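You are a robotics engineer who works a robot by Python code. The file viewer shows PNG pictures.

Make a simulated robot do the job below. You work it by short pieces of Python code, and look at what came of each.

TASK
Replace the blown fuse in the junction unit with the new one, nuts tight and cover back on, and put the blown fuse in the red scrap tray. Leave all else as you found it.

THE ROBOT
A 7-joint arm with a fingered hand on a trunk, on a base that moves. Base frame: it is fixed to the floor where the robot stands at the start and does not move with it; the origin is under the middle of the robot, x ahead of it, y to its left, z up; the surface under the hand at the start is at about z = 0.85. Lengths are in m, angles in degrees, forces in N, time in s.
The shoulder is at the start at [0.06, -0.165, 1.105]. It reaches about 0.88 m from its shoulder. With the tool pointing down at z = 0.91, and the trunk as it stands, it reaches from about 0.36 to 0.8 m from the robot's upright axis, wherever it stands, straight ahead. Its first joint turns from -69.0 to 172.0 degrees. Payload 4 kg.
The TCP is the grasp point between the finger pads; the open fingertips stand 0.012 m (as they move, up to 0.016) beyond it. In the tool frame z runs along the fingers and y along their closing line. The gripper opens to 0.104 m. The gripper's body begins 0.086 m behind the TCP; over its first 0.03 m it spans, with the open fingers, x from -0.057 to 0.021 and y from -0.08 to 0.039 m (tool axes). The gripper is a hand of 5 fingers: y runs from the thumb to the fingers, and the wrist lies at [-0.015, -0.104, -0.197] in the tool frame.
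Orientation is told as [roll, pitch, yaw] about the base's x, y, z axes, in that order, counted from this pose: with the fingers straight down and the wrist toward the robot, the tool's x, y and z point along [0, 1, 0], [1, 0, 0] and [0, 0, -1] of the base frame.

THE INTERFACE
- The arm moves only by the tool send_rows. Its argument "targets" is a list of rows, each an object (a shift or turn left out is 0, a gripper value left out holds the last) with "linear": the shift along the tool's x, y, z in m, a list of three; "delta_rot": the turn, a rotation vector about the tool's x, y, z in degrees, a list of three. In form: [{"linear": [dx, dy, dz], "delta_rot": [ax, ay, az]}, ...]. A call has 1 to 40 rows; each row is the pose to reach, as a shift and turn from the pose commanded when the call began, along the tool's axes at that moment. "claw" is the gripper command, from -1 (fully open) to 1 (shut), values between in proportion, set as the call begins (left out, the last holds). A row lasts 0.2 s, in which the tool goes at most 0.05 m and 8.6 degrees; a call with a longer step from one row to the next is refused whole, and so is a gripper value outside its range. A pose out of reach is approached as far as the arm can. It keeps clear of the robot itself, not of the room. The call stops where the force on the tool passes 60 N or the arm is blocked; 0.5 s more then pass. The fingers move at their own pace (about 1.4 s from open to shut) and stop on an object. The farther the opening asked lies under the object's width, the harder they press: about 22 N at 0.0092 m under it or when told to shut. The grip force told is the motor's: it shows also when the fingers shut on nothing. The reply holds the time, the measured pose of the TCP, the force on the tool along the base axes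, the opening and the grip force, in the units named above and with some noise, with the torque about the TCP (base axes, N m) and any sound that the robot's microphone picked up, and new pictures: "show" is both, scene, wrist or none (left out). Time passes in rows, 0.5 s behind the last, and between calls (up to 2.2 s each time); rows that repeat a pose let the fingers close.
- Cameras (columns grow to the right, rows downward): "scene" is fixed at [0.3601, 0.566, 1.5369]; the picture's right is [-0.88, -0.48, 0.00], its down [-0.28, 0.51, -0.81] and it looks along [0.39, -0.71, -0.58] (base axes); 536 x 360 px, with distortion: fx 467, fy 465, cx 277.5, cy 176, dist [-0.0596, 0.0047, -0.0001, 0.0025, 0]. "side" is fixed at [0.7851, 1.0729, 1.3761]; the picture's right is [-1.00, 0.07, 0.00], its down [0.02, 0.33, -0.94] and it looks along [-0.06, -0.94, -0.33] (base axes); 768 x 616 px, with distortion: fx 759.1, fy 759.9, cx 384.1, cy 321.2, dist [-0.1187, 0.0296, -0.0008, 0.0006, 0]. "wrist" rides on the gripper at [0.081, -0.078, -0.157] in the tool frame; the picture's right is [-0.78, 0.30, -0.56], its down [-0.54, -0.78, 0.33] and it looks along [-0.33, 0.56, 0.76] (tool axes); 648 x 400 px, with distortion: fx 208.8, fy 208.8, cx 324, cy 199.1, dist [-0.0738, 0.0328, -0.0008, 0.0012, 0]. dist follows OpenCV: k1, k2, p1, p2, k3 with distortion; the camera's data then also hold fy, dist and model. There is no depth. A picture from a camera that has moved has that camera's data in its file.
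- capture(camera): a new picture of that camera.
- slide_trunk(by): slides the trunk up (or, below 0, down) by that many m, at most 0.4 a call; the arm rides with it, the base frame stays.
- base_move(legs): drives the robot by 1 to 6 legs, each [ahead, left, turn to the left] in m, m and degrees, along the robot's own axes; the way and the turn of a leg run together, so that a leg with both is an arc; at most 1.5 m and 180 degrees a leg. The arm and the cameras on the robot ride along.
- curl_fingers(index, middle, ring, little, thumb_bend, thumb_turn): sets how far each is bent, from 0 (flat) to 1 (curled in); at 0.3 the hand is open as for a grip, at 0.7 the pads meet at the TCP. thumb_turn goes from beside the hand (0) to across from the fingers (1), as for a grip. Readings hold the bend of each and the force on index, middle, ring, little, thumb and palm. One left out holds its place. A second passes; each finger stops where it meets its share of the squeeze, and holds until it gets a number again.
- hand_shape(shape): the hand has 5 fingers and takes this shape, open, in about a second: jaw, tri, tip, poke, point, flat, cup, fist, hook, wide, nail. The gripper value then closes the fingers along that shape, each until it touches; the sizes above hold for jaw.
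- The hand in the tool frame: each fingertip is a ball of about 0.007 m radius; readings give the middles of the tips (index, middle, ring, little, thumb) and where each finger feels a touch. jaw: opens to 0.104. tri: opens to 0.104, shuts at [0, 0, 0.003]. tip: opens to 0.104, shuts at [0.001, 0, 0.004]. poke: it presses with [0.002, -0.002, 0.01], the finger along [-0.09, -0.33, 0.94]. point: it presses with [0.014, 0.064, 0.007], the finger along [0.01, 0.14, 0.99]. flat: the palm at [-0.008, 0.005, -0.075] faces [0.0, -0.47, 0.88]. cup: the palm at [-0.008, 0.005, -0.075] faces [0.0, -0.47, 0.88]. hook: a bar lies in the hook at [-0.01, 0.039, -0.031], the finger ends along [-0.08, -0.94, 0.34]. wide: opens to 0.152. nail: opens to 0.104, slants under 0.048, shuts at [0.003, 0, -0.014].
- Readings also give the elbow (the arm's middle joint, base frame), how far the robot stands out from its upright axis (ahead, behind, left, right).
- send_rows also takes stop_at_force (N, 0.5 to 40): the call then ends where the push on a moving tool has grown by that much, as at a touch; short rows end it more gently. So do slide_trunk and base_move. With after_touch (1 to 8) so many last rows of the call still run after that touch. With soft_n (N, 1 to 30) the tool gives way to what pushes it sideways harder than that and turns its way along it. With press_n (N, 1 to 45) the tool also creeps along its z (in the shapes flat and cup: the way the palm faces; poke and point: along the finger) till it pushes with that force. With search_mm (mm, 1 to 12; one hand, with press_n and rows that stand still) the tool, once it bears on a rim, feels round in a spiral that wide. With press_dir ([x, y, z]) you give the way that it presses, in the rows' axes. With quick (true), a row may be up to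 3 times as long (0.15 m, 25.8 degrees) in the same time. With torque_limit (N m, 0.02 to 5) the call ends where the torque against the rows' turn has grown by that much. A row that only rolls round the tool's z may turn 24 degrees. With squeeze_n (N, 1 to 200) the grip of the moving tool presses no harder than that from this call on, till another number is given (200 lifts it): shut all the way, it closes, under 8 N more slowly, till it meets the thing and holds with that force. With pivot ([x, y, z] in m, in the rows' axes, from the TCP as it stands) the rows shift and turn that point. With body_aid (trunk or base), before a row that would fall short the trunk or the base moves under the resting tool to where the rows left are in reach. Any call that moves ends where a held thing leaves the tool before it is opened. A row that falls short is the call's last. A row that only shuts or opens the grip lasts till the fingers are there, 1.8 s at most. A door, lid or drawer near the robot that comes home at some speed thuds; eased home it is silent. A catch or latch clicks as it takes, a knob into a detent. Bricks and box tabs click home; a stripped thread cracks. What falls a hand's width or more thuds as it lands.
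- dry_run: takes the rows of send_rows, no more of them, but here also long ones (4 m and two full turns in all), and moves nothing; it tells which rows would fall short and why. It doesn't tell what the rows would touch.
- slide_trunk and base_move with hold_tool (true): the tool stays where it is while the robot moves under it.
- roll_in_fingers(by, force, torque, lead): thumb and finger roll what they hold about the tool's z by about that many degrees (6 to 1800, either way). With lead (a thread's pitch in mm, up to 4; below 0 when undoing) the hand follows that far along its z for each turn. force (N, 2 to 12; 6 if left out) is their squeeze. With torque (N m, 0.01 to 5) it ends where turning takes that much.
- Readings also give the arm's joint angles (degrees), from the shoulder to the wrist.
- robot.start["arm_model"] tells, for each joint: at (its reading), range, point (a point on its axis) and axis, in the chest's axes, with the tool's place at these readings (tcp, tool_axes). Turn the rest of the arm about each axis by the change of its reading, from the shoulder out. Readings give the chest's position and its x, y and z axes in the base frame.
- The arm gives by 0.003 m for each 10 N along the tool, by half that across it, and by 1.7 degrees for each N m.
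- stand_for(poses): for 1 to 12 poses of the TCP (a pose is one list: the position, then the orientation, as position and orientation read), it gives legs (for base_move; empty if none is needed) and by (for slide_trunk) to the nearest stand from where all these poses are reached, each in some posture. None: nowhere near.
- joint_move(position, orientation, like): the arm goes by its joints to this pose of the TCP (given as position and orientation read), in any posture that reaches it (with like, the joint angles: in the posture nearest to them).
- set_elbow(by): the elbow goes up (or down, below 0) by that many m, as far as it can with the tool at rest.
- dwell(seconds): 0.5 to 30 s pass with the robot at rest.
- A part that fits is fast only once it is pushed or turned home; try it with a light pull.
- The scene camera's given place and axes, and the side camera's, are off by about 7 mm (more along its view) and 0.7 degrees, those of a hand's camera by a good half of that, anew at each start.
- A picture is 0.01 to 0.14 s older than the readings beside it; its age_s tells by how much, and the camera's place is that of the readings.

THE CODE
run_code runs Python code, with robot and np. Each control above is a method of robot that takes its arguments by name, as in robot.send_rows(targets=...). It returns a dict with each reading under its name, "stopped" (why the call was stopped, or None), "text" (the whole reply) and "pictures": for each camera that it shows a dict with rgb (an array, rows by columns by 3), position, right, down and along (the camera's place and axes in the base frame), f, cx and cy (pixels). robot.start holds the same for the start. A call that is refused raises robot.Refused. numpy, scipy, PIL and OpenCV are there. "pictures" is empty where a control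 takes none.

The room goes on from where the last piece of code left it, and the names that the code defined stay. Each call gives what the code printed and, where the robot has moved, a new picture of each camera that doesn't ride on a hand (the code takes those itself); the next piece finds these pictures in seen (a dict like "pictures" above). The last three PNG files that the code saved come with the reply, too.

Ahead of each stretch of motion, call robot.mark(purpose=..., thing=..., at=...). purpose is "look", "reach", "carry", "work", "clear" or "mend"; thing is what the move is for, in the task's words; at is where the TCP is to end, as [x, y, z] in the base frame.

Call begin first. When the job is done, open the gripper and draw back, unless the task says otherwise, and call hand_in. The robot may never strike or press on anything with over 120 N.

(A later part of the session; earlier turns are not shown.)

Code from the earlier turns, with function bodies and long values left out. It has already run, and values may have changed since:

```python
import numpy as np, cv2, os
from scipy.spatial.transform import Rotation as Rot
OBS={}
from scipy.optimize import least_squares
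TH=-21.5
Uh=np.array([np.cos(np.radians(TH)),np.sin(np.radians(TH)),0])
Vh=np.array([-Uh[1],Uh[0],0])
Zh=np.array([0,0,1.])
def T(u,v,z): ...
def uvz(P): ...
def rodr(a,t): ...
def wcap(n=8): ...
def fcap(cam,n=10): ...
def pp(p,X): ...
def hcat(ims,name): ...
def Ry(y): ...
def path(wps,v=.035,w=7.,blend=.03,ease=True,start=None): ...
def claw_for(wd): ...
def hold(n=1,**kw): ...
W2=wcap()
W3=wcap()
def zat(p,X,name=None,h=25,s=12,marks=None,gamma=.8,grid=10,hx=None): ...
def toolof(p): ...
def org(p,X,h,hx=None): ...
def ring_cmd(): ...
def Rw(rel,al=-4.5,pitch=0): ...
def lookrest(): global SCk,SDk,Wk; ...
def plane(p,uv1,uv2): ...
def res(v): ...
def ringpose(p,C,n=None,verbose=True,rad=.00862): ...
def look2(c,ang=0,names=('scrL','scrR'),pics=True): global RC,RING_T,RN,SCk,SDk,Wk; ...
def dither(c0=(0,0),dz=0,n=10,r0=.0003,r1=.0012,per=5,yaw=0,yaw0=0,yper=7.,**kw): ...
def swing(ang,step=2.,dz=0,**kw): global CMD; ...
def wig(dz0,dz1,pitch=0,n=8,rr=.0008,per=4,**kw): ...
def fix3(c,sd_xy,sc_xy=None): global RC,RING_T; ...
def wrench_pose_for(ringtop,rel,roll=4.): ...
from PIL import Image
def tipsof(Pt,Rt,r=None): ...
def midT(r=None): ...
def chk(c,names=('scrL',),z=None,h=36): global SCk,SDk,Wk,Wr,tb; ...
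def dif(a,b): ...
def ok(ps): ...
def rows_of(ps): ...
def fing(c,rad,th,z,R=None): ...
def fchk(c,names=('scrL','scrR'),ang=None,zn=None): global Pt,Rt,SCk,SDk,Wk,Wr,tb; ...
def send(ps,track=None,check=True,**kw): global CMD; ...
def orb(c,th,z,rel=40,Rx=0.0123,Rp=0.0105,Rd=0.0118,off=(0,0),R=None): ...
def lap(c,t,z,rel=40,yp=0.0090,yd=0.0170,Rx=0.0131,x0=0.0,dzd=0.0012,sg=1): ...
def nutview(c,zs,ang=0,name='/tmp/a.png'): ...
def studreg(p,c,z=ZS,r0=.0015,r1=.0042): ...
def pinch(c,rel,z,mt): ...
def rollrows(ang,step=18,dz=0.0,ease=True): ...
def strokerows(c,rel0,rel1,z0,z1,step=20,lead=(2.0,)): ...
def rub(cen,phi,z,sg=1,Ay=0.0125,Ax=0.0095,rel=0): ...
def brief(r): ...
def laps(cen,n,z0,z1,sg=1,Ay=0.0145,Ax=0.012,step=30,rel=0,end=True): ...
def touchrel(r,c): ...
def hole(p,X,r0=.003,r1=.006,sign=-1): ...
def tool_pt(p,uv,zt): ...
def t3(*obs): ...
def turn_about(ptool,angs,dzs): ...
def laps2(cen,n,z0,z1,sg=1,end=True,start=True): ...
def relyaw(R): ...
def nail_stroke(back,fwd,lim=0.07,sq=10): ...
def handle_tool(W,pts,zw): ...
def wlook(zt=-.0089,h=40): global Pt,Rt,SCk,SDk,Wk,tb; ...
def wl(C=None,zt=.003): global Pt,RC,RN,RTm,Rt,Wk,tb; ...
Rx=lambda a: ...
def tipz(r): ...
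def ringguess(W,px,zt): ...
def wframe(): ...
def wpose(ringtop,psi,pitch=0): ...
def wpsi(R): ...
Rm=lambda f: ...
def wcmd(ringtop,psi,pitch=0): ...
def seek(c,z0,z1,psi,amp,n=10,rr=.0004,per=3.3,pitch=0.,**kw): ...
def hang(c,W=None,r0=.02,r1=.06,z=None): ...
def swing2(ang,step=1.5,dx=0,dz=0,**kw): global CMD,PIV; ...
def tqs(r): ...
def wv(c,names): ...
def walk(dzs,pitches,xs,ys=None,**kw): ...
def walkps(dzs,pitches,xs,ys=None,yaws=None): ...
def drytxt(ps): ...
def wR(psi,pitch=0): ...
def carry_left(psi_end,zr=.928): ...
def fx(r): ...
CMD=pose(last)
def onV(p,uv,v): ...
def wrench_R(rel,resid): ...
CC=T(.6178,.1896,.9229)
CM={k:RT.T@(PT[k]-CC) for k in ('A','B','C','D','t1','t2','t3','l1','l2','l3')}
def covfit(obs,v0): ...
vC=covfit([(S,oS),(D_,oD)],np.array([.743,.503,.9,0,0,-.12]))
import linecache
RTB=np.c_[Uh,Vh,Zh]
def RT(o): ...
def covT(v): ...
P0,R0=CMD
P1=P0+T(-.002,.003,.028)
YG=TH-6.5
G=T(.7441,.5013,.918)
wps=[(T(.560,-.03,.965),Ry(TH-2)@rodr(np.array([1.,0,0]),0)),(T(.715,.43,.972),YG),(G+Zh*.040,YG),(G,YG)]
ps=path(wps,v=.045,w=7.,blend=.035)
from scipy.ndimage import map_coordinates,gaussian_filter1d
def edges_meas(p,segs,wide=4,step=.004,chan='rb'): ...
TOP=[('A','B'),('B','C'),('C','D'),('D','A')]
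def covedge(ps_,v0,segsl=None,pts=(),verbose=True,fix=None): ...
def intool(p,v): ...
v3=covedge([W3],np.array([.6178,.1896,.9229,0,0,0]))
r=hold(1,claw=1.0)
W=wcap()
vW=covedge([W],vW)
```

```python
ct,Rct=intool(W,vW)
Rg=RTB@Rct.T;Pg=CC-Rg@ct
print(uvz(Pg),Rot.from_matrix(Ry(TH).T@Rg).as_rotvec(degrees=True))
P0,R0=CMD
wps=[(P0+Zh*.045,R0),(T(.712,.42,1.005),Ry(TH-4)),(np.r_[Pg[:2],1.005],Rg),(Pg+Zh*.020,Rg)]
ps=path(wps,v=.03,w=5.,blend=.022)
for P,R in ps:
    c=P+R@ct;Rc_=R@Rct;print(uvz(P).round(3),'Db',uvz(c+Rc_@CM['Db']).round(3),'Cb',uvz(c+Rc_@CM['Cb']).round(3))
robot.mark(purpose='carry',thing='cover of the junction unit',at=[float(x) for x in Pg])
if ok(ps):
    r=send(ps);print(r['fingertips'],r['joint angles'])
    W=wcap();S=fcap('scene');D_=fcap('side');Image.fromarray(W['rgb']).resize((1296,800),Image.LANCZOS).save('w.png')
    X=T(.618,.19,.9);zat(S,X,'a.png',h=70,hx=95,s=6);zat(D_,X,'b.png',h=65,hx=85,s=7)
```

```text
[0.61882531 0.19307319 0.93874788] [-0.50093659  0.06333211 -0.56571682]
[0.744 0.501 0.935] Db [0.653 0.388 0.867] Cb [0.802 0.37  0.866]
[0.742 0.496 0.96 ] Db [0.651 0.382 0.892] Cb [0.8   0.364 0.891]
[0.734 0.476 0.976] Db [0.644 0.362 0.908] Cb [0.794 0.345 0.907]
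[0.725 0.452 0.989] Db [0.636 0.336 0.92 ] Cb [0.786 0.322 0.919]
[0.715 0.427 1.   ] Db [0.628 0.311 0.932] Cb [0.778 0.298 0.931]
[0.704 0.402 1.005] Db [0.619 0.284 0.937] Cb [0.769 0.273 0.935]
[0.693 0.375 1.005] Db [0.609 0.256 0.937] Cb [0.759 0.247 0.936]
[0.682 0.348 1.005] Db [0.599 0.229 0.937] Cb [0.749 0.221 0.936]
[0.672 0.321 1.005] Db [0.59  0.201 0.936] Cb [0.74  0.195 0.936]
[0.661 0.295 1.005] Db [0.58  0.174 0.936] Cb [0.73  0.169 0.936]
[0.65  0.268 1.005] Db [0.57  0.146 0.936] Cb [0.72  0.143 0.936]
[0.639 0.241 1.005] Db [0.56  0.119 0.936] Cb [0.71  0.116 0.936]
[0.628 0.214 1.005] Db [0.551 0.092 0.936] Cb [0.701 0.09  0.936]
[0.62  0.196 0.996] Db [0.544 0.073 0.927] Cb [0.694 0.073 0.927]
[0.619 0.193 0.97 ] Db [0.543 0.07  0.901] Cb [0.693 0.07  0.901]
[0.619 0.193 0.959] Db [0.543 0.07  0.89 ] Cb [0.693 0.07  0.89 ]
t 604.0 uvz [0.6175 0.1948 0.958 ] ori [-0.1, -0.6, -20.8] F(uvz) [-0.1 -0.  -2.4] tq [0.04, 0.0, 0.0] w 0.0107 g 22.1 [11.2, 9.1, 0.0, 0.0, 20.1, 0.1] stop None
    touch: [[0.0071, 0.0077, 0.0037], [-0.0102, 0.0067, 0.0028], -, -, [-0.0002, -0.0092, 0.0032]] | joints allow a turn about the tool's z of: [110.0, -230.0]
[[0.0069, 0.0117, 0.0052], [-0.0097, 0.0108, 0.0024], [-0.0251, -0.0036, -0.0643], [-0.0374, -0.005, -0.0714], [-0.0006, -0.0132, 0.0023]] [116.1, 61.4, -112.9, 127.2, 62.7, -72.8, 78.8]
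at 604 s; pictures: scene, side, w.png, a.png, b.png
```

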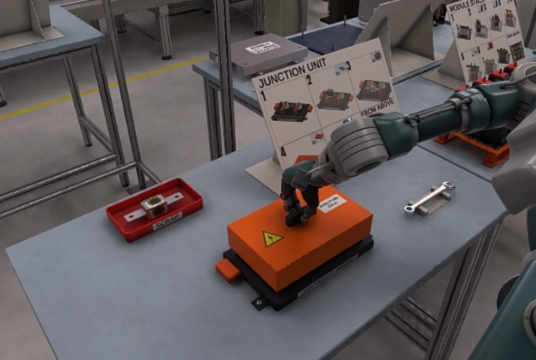

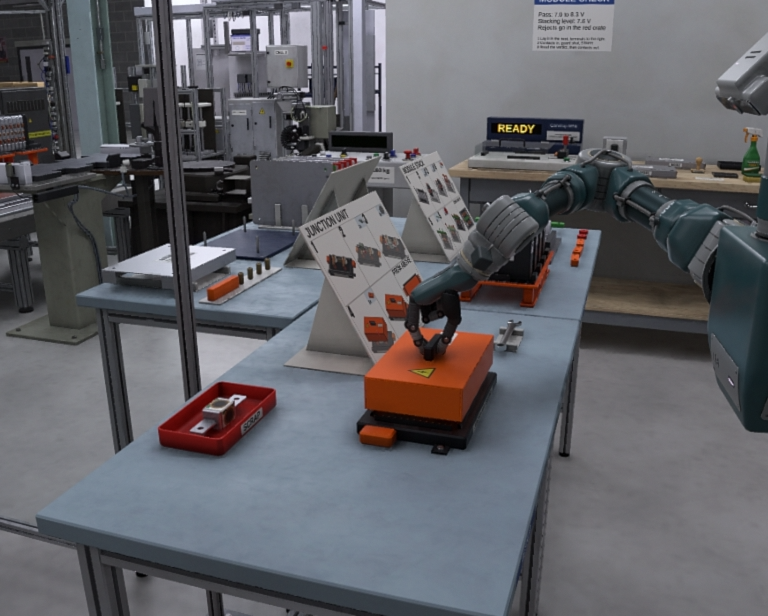

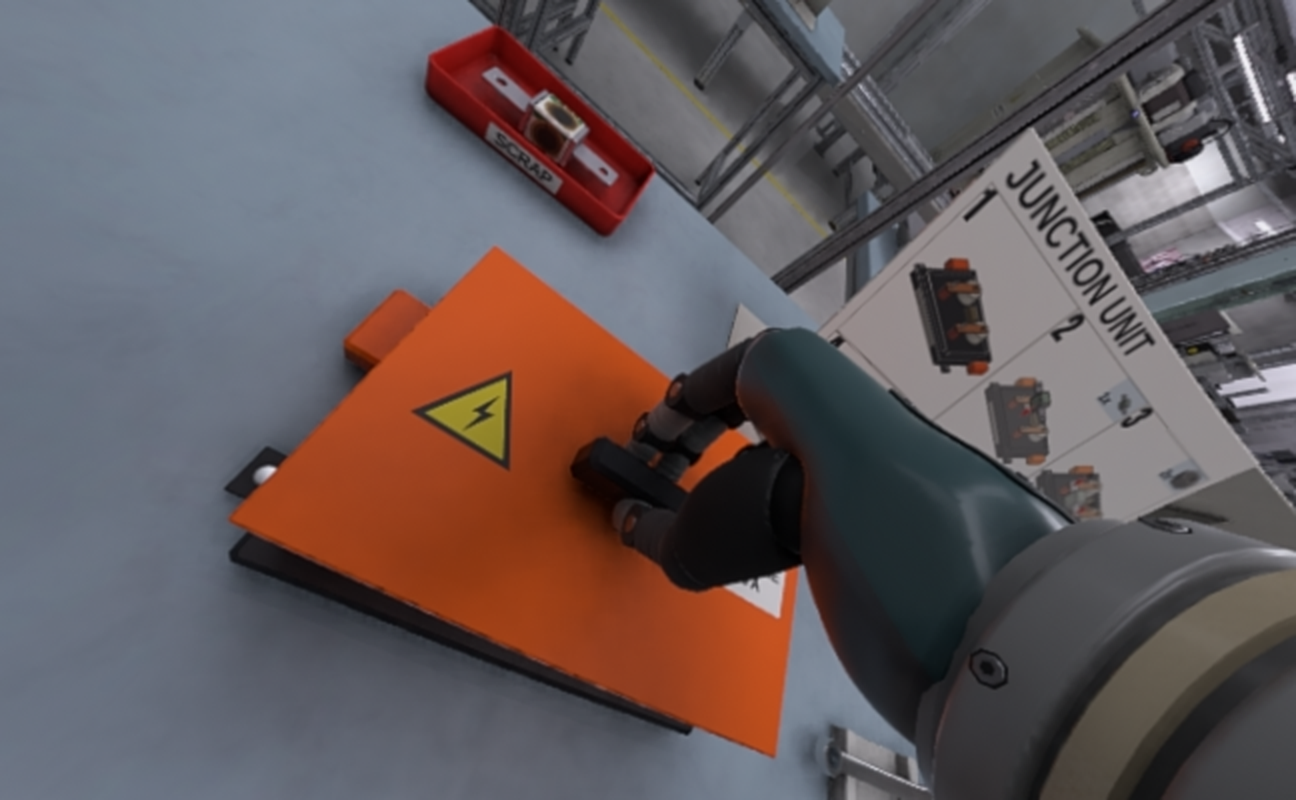

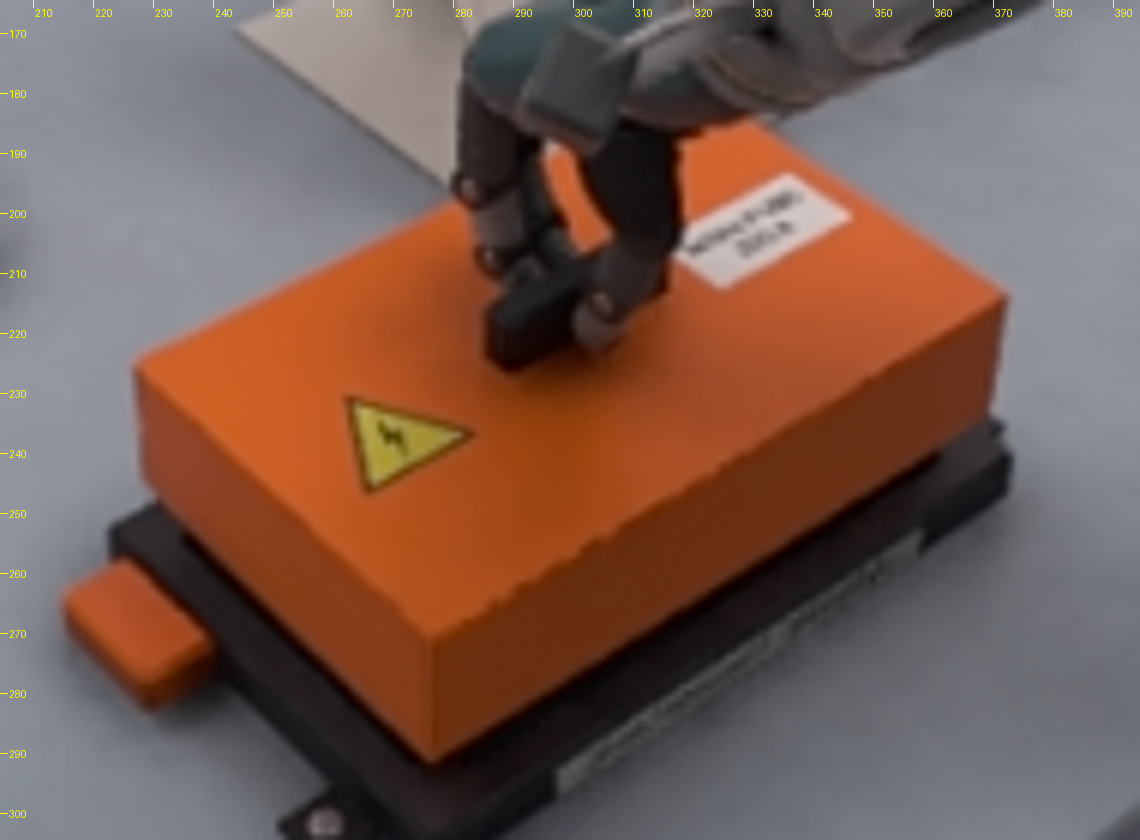

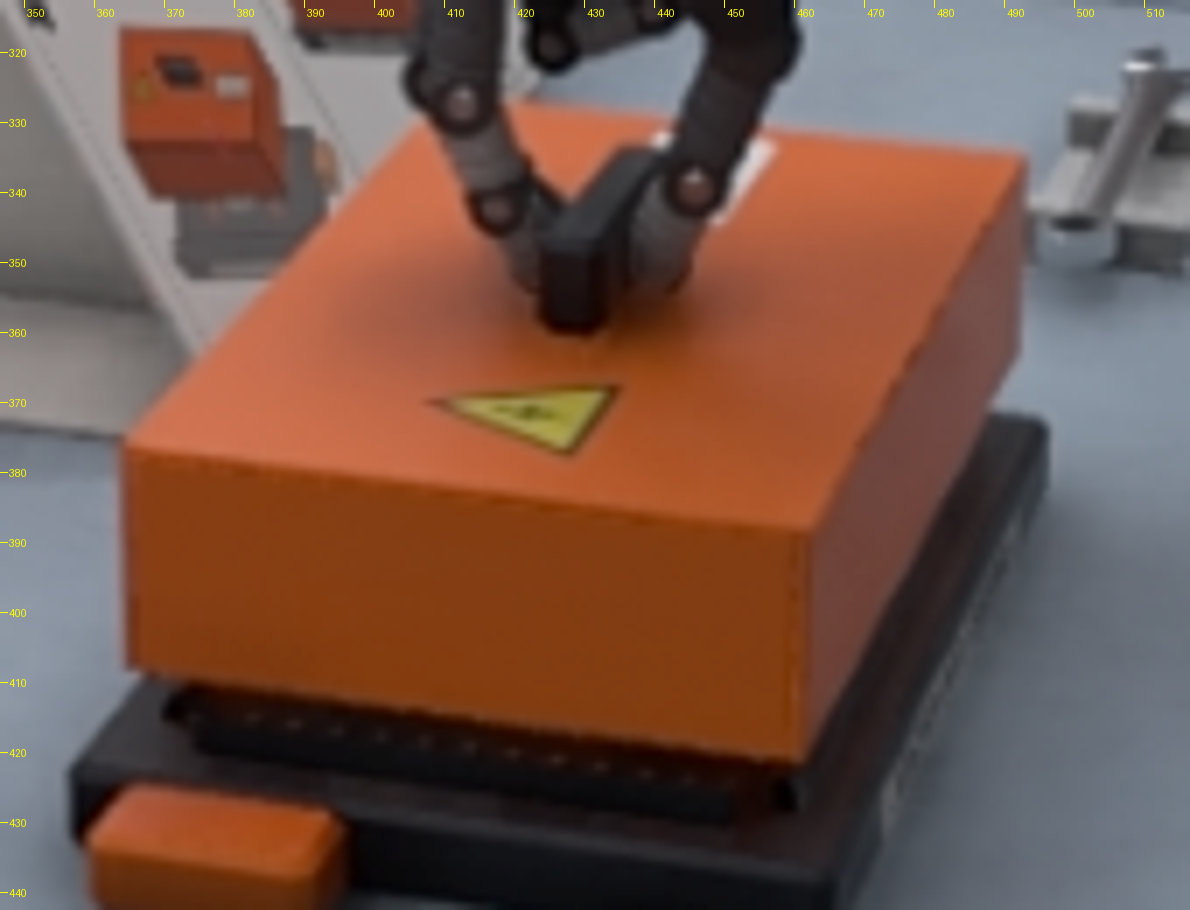

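```python
old={p['cam']:p for p,uv in OBS['A'] if p['cam']!='wrist'}
print(old.keys(),[(p['cam'],uv) for p,uv in OBS['A']])
SIL_S=[('B','C'),('C','D'),('D','Db'),('Db','Ab'),('Ab','Bb'),('Bb','B')]
SIL_D=[('B','C'),('C','D'),('D','Db'),('Db','Ab'),('Ab','Bb'),('Bb','B')]
def edges_meas(p,segs,wide=4,step=.004,chan='rb'):
    a=p['rgb'].astype(float);ch=a[...,0]-a[...,2];out=[]
    H,Wd=ch.shape
    for si,(A,B,I) in enumerate(segs):
        n=int(np.linalg.norm(B-A)/step);f=(np.arange(n)+.5)/n;f=f[(f>.06)&(f<.94)]
        X=A+f[:,None]*(B-A);uv=pp(p,X);t=pp(p,X+(B-A)*1e-3)-uv;t/=np.linalg.norm(t,axis=1)[:,None];nr=np.c_[-t[:,1],t[:,0]]
        di=pp(p,X+(I-X)*.01)-uv;nr*=-np.sign((nr*di).sum(1))[:,None]
        s=np.arange(-wide-3,wide+3.01,.125)
        for k in range(len(f)):
            q=uv[k]+s[:,None]*nr[k]
            if q.min()<1 or q[:,0].max()>Wd-2 or q[:,1].max()>H-2: continue
            pr=np.mean([map_coordinates(ch,[(q+j*t[k])[:,1],(q+j*t[k])[:,0]],order=3,prefilter=False) for j in(-1,0,1)],0)
            g=-gaussian_filter1d(pr,4,order=1)*8;m=np.abs(s)<=wide;i=np.argmax(np.where(m,g,-1e9))
            if g[i]<8 or abs(s[i])>wide-.2 or pr[max(i-20,0)]<45 or pr[min(i+20,len(s)-1)]>45: continue
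            d=.5*(g[i-1]-g[i+1])/(g[i-1]-2*g[i]+g[i+1]-1e-9)
            out.append((f[k],si,uv[k]+(s[i]+.125*d)*nr[k],nr[k],g[i]))
    return out
vS0=np.array([.6178,.1896,.9229,0,0,0])
vF0=covedge([old['scene'],old['side']],vS0,[SIL_S,SIL_D])
v30=covedge([W3],vS0);v20=covedge([W2],vS0)
vh=np.array([.6178,.19,.942,0,0,0])
vF=covedge([S,D_],vh,[SIL_S,SIL_D])
vW=covedge([W],vh)
print('fixed diff',((vF-vF0)[:3]*1000).round(2),np.degrees((vF-vF0)[3:]).round(2))
print('wrist diff',((vW-v30)[:3]*1000).round(2),np.degrees((vW-v30)[3:]).round(2))
print(intool(W,vW)[0])
```

```text
dict_keys(['scene', 'side']) [('scene', (277.5, 278.07142857142856)), ('side', (461.6428571428571, 400.92857142857144)), ('wrist', (137.0, 61.83333333333333)), ('wrist', (150.66666666666666, 245.0)), ('wrist', (108.27777777777777, 261.94444444444446))]
cover [0.6179 0.1897 0.9231] [ 0.05  0.08 -0.08] n [[52, 33, 11, 52, 33, 11], [52, 33, 11, 52, 33, 11]] med 0.11
cover [0.6177 0.1905 0.923 ] [ 0.04  0.15 -0.13] n [[23, 28, 20, 51]] med 0.06
cover [0.6173 0.1899 0.9221] [-0.01  0.18 -0.11] n [[23, 29, 18, 52]] med 0.05
cover [0.6164 0.1901 0.9419] [ 0.07  0.13 -0.66] n [[35, 29, 11, 52, 33, 11], [52, 25, 2, 35, 33, 11]] med 0.1
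cover [0.6169 0.1891 0.9417] [-0.1   0.3  -1.42] n [[24, 31, 21, 51]] med 0.07
fixed diff [-1.45  0.48 18.86] [ 0.02  0.06 -0.58]
wrist diff [-0.78 -1.45 18.7 ] [-0.14  0.15 -1.29]
[-0.0038283  -0.00191603  0.01617854]
at 604 s; pictures: none, as the robot has not moved
```

```python
def covmove(dv,dzs,fr):
    P0,R0=CMD;c=P0+R0@ct;out=[]
    for dz,f in zip(dzs,fr):
        Q=RTB@Rot.from_rotvec(dv[3:]*f).as_matrix()@RTB.T
        out.append((c+Q@(P0-c)+T(dv[0]*f,dv[1]*f,dz*1e-3),Q@R0))
    return out
dv=(vF0-vF).copy();dv[3:5]=0;dv[5]=np.radians(.65)
ps=covmove(dv,[-3,-7,-10,-13,-15.5,-18,-19.5,-21],[.6,1,1,1,1,1,1,1])
robot.mark(purpose='carry',thing='cover of the junction unit',at=[float(x) for x in ps[-2][0]])
r=send(ps,stop_at_force=4)
def covlook(v0):
    global W,S,D_,vF,vW
    W=wcap();S=fcap('scene');D_=fcap('side')
    vF=covedge([S,D_],v0,[SIL_S,SIL_D]);vW=covedge([W],vF)
    print('fixed diff',((vF-vF0)[:3]*1000).round(2),np.degrees((vF-vF0)[3:]).round(2),'in tool',intool(W,vW)[0].round(4))
    X=T(.618,.19,.9);zat(S,X,'a.png',h=70,hx=95,s=6);zat(D_,X,'b.png',h=65,hx=85,s=7)
covlook(np.r_[vF0[:2],r['position'][2]-.016,0,0,0])
```

```text
t 606.5 uvz [0.618  0.1926 0.9396] ori [0.0, -0.5, -20.4] F(uvz) [-0.3 -2.4 -0.9] tq [0.0, -0.01, -0.07] w 0.0095 g 22.0 [11.5, 10.1, 0.0, 0.0, 21.2, 0.0] stop stopped in row 8: the force on the tool changed by as much as was asked; the commanded pose now lies on the row's line, as far along as the tool got
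    touch: [[0.0103, 0.0068, 0.0045], [-0.008, 0.0065, 0.0028], -, -, [0.0001, -0.0084, 0.0035]] | joints allow a turn about the tool's z of: [120.0, -230.0] | stopped in row 8: the force on the tool changed by as much as was asked; the commanded pose now lies on the row's line, as far along as the tool got
cover [0.6185 0.1902 0.9229] [0.04 0.08 0.21] n [[33, 27, 11, 51, 33, 11], [51, 25, 5, 36, 33, 11]] med 0.11
cover [0.6177 0.189  0.9239] [-0.09  0.01  0.06] n [[23, 33, 21, 52]] med 0.05
fixed diff [ 0.59  0.5  -0.17] [-0.01  0.    0.3 ] in tool [-0.0027 -0.002   0.0162]
at 607 s; pictures: scene, side, a.png, b.png
```

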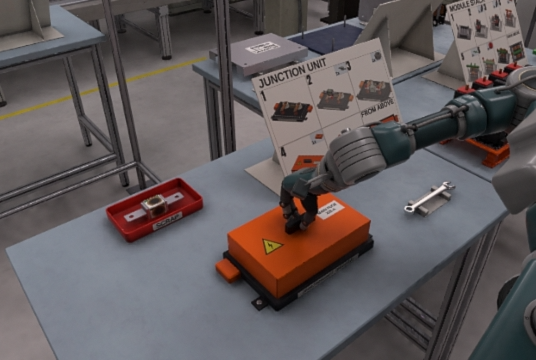

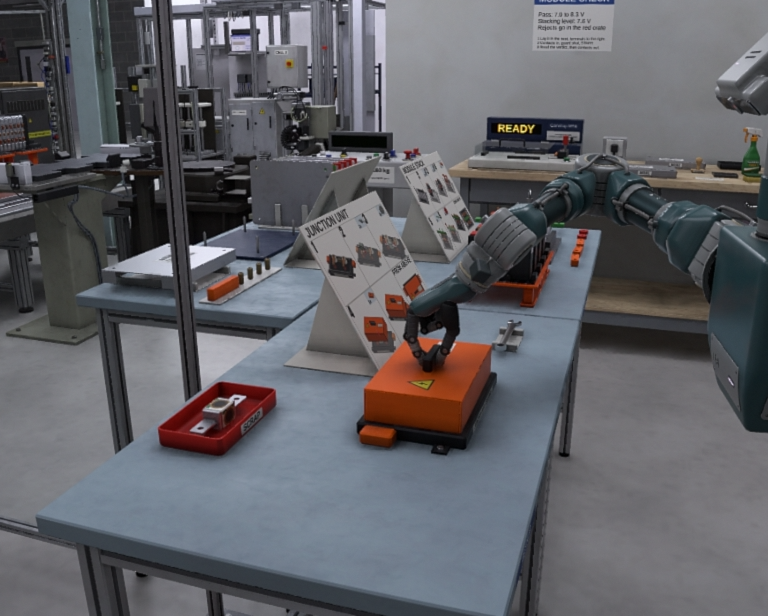

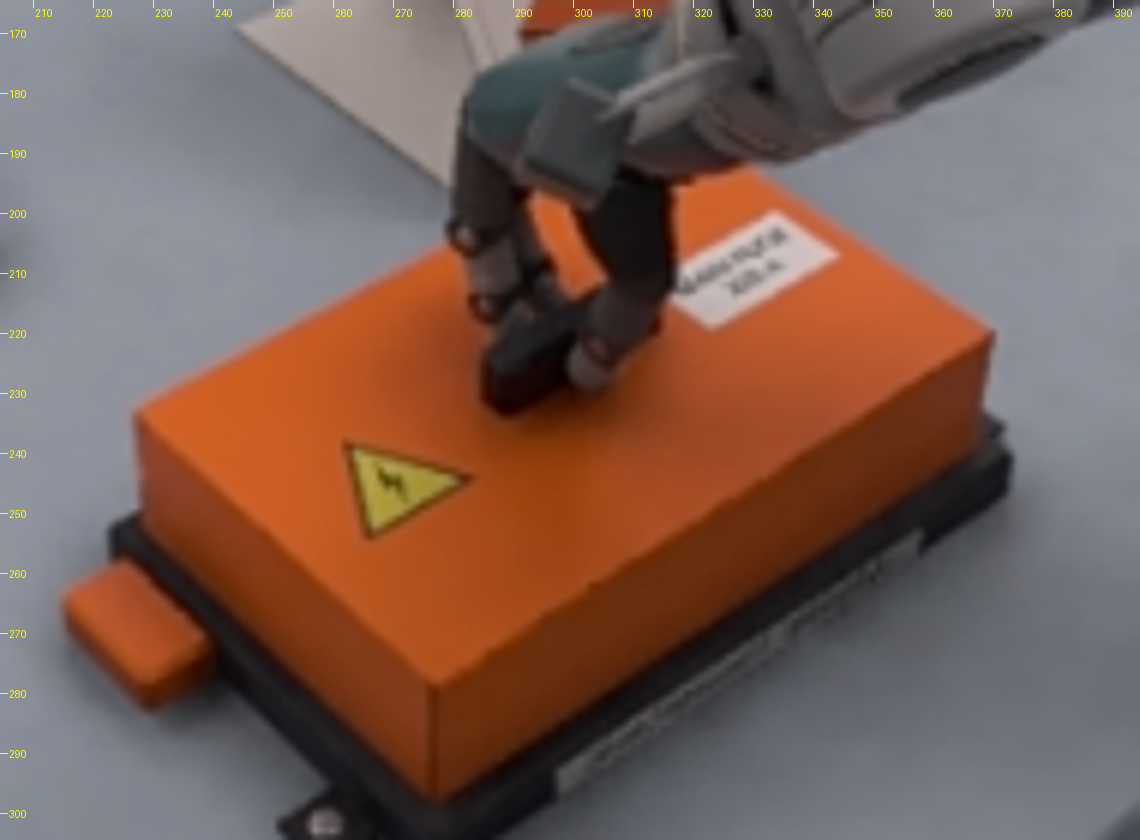

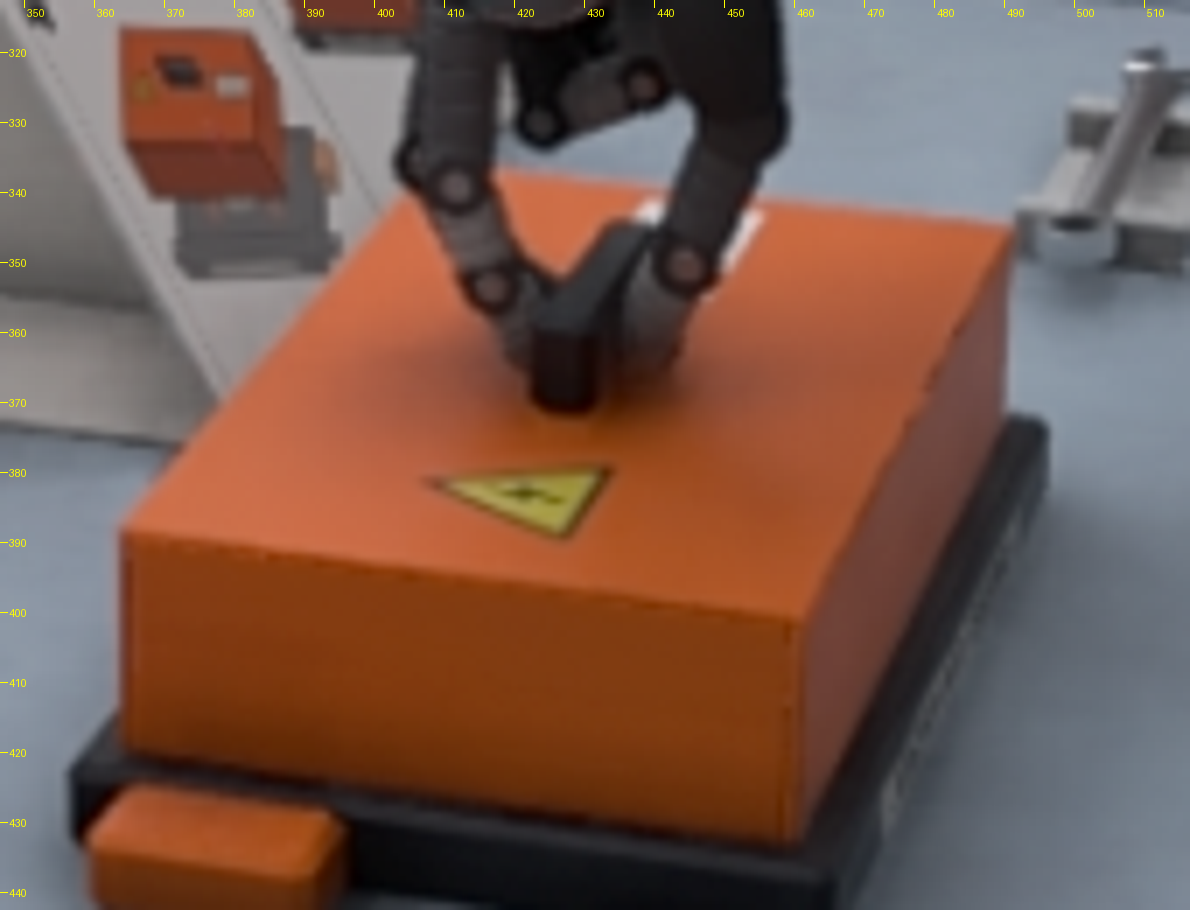

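```python
Pseat=(CMD[0].copy(),CMD[1].copy())
robot.mark(purpose='work',thing='cover of the junction unit',at=[float(x) for x in CMD[0]-Zh*.003])
r=hold(4,press_n=18);print(r['text'])
covlook(vF)
```

```text
t 607.5 uvz [0.6187 0.1932 0.94  ] ori [0.2, -1.0, -20.6] F(uvz) [-1.9 -2.5 14.6] tq [0.03, 0.05, -0.08] w 0.0106 g 22.5 [12.8, 10.7, 0.1, 0.1, 24.6, 0.0] stop None
    mean force: [-1.18, -2.06, 10.27] | touch: [[0.0084, 0.0069, 0.0044], [-0.0072, 0.0068, 0.0032], -, -, [-0.0002, -0.0092, 0.0032]] | joints allow a turn about the tool's z of: [120.0, -230.0]
clock: 607.5
position: [0.6465, -0.047, 0.94]
orientation: [0.2, -1.0, -20.6]
wrist_force: [-2.7, -1.6, 14.6]
mean force: [-1.18, -2.06, 10.27]
torque: [0.03, 0.05, -0.08]
gripper_width: 0.0106
finger_force: 22.5
shape: tri
bend: [0.67, 0.68, 1.0, 1.0, 0.65, 1.0]
finger forces: [12.8, 10.7, 0.1, 0.1, 24.6, 0.0]
fingertips: [[0.0079, 0.0116, 0.0043], [-0.0069, 0.0112, 0.0032], [-0.0262, -0.004, -0.0647], [-0.0374, -0.005, -0.0714], [0.0004, -0.014, 0.0033]]
touch: [[0.0084, 0.0069, 0.0044], [-0.0072, 0.0068, 0.0032], -, -, [-0.0002, -0.0092, 0.0032]]
joint angles: [112.7, 61.5, -113.6, 126.8, 58.7, -70.8, 79.9]
elbow: [0.321, -0.2482, 1.1794]
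joints allow a turn about the tool's z of: [120.0, -230.0]
trunk travel left (down, up): [-0.615, 0.295]
robot x, y, heading: [0.2054, 0.2461, -12.9]
stands out: [0.55, 0.24, 0.24, 0.53]
chest position: [0.2005, 0.2417, 1.12]
chest axes: [[0.9749, -0.2226, -0.0002], [0.2226, 0.9749, 0.0028], [-0.0005, -0.0028, 1.0]]
cover [0.6187 0.1901 0.9228] [0.05 0.14 0.22] n [[34, 27, 11, 52, 33, 11], [51, 25, 3, 13, 33, 11]] med 0.1
cover [0.6173 0.1898 0.9235] [-0.14  0.05  0.09] n [[23, 33, 21, 52]] med 0.07
fixed diff [ 0.76  0.42 -0.27] [0.   0.06 0.3 ] in tool [-0.0031 -0.0024  0.0149]
at 608 s; pictures: scene, side, a.png, b.png
```

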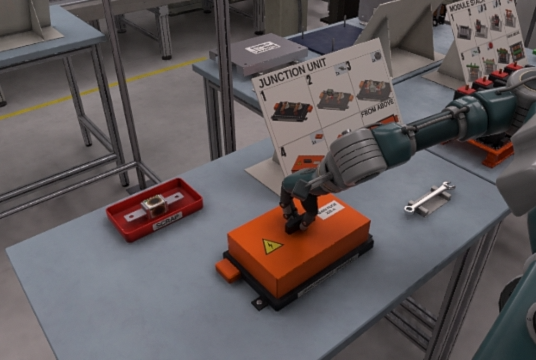

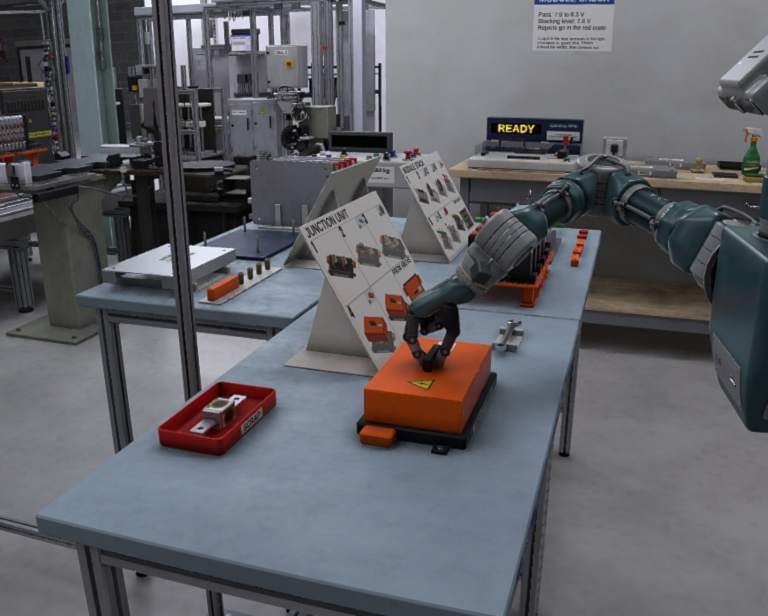

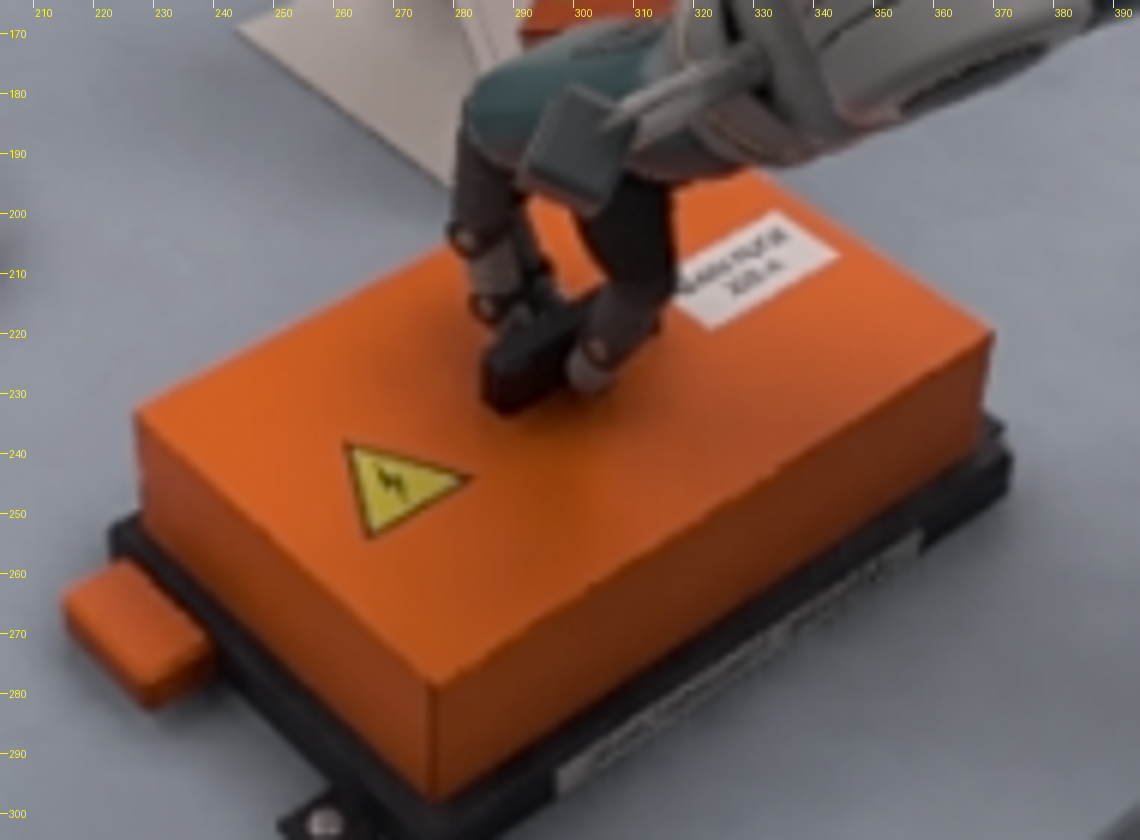

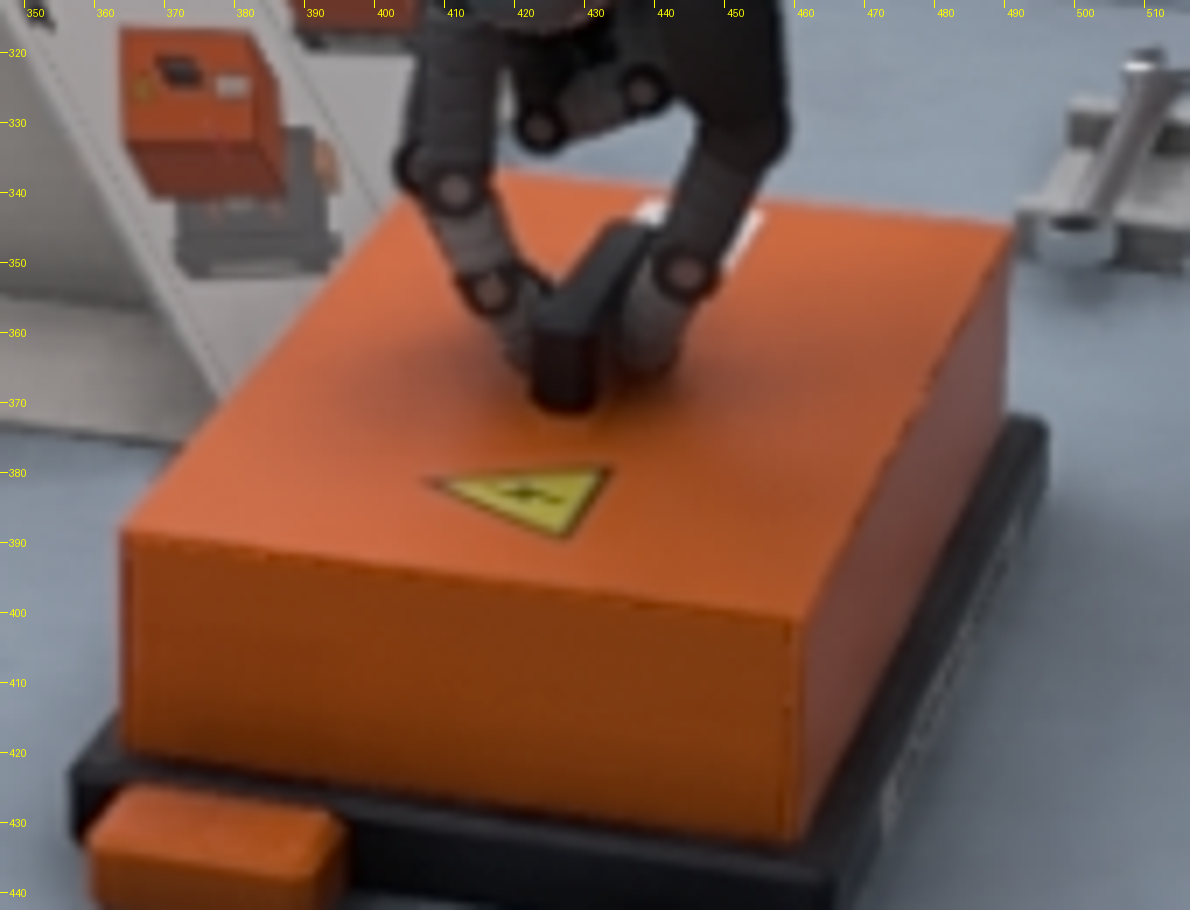

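```python
P0,R0=CMD
Pend=T(.53,.17,1.06)
st=(P0+Zh*.0045,R0)
ps=[st,(P0+Zh*.006,R0)]+path([(P0+Zh*.065,R0),(Pend,Ry(TH))],v=.03,blend=.025,start=(P0+Zh*.006,R0))
robot.mark(purpose='clear',thing='cover of the junction unit',at=[float(x) for x in Pend])
r=send(ps,claw=-1.0)
W=wcap();S=fcap('scene');D_=fcap('side')
vF=covedge([S,D_],vF,[SIL_S,SIL_D])
print('fixed diff',((vF-vF0)[:3]*1000).round(2),np.degrees((vF-vF0)[3:]).round(2))
Image.fromarray(W['rgb']).resize((1296,800),Image.LANCZOS).save('w.png')
hcat([Image.fromarray(p['rgb']).resize((1072,720),Image.LANCZOS) for p in (old['scene'],S)],'a.png')
hcat([Image.fromarray(p['rgb']).crop((100,150,660,500)).resize((1120,700),Image.LANCZOS) for p in (old['side'],D_)],'b.png')
```

```text
t 609.8 uvz [0.532  0.1708 1.0497] ori [-0.3, 0.1, -21.0] F(uvz) [-0.4 -0.5 -0.2] tq [-0.01, -0.02, 0.0] w 0.0956 g 0.0 [0.0, 0.0, 0.1, 0.0, 0.1, 0.0] stop None
    joints allow a turn about the tool's z of: [120.0, -230.0] | heard: snap
cover [0.6185 0.1902 0.9229] [0.04 0.18 0.06] n [[52, 33, 11, 51, 33, 11], [52, 33, 9, 22, 33, 11]] med 0.1
fixed diff [ 0.6   0.51 -0.13] [-0.02  0.1   0.14]
at 612 s; pictures: scene, side, w.png
```

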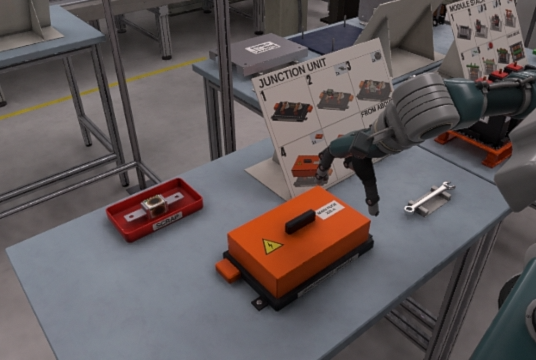

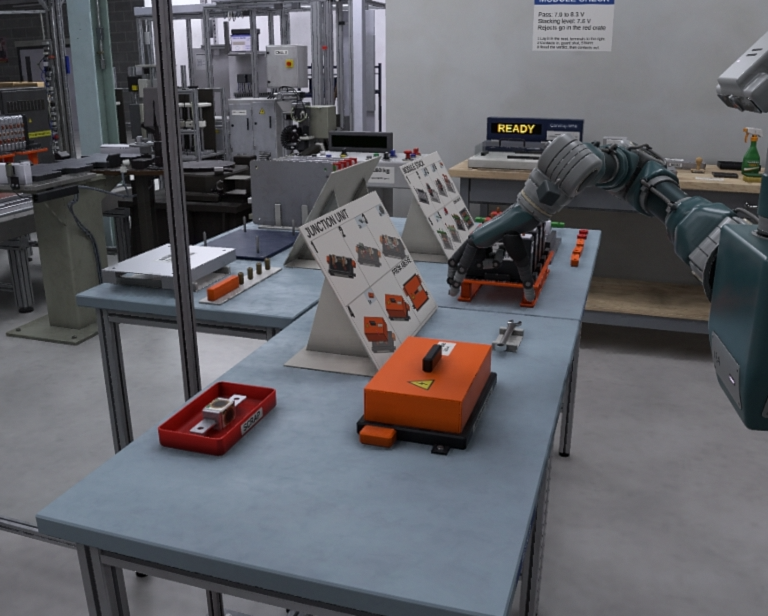

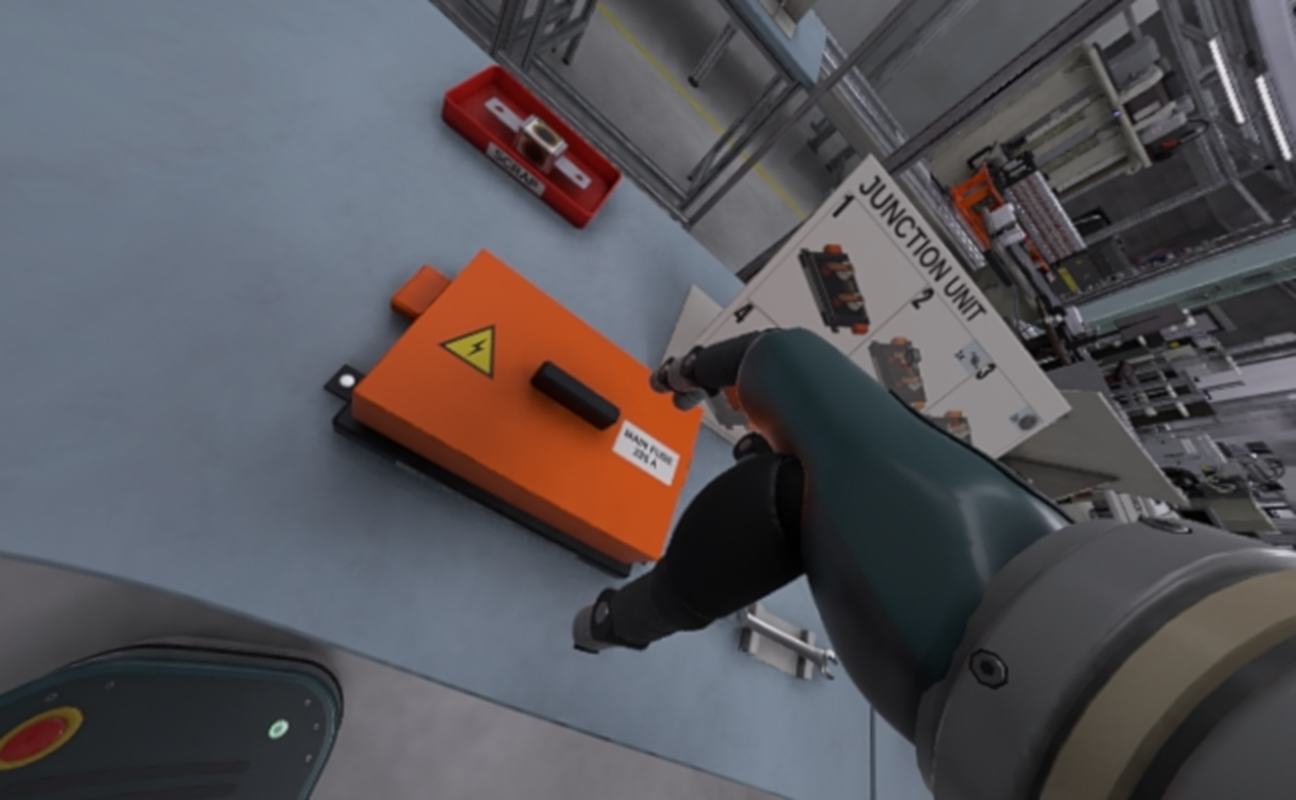

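```python
print(r['text']);print([k for k in r if k not in('pictures','text')])
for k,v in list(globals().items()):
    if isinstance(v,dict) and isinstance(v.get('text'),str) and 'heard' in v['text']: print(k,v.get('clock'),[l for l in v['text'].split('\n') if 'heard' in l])
c_=robot.capture(camera='scene');print(c_['text'][-300:])
S=fcap('scene',16);D_=fcap('side',16)
def nd(a,b):
    a=a.astype(float);b=b.astype(float);b*=np.median(a,axis=(0,1))/np.median(b,axis=(0,1));return Image.fromarray(np.clip(128+2*(b-a),0,255).astype(np.uint8))
nd(old['scene']['rgb'],S['rgb']).resize((1340,900),Image.LANCZOS).save('d1.png')
nd(old['side']['rgb'],D_['rgb']).resize((1152,924),Image.LANCZOS).save('d2.png')
hcat([Image.fromarray(p['rgb']).crop((100,150,660,500)).resize((840,525),Image.LANCZOS) for p in (old['side'],D_)],'d3.png')
```

```text
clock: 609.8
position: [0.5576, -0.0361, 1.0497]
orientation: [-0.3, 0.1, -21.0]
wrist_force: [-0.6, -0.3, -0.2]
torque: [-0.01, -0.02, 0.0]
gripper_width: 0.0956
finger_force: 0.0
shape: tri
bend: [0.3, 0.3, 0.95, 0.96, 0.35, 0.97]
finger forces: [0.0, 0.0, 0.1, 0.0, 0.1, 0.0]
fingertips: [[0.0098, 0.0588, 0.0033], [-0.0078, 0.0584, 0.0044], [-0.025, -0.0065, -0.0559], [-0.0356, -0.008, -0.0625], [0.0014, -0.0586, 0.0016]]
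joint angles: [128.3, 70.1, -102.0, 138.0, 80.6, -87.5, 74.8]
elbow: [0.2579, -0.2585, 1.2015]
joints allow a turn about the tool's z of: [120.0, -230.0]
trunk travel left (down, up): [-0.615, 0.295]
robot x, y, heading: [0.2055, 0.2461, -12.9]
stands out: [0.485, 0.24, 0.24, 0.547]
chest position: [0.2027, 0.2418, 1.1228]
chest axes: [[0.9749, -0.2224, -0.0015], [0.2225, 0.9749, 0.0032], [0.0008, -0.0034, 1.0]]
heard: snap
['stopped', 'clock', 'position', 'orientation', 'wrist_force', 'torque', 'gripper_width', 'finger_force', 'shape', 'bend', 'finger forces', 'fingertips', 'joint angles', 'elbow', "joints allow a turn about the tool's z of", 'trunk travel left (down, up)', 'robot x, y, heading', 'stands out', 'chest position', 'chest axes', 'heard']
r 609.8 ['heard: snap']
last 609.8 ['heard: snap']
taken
at 616 s; pictures: d1.png, d2.png, d3.png
```

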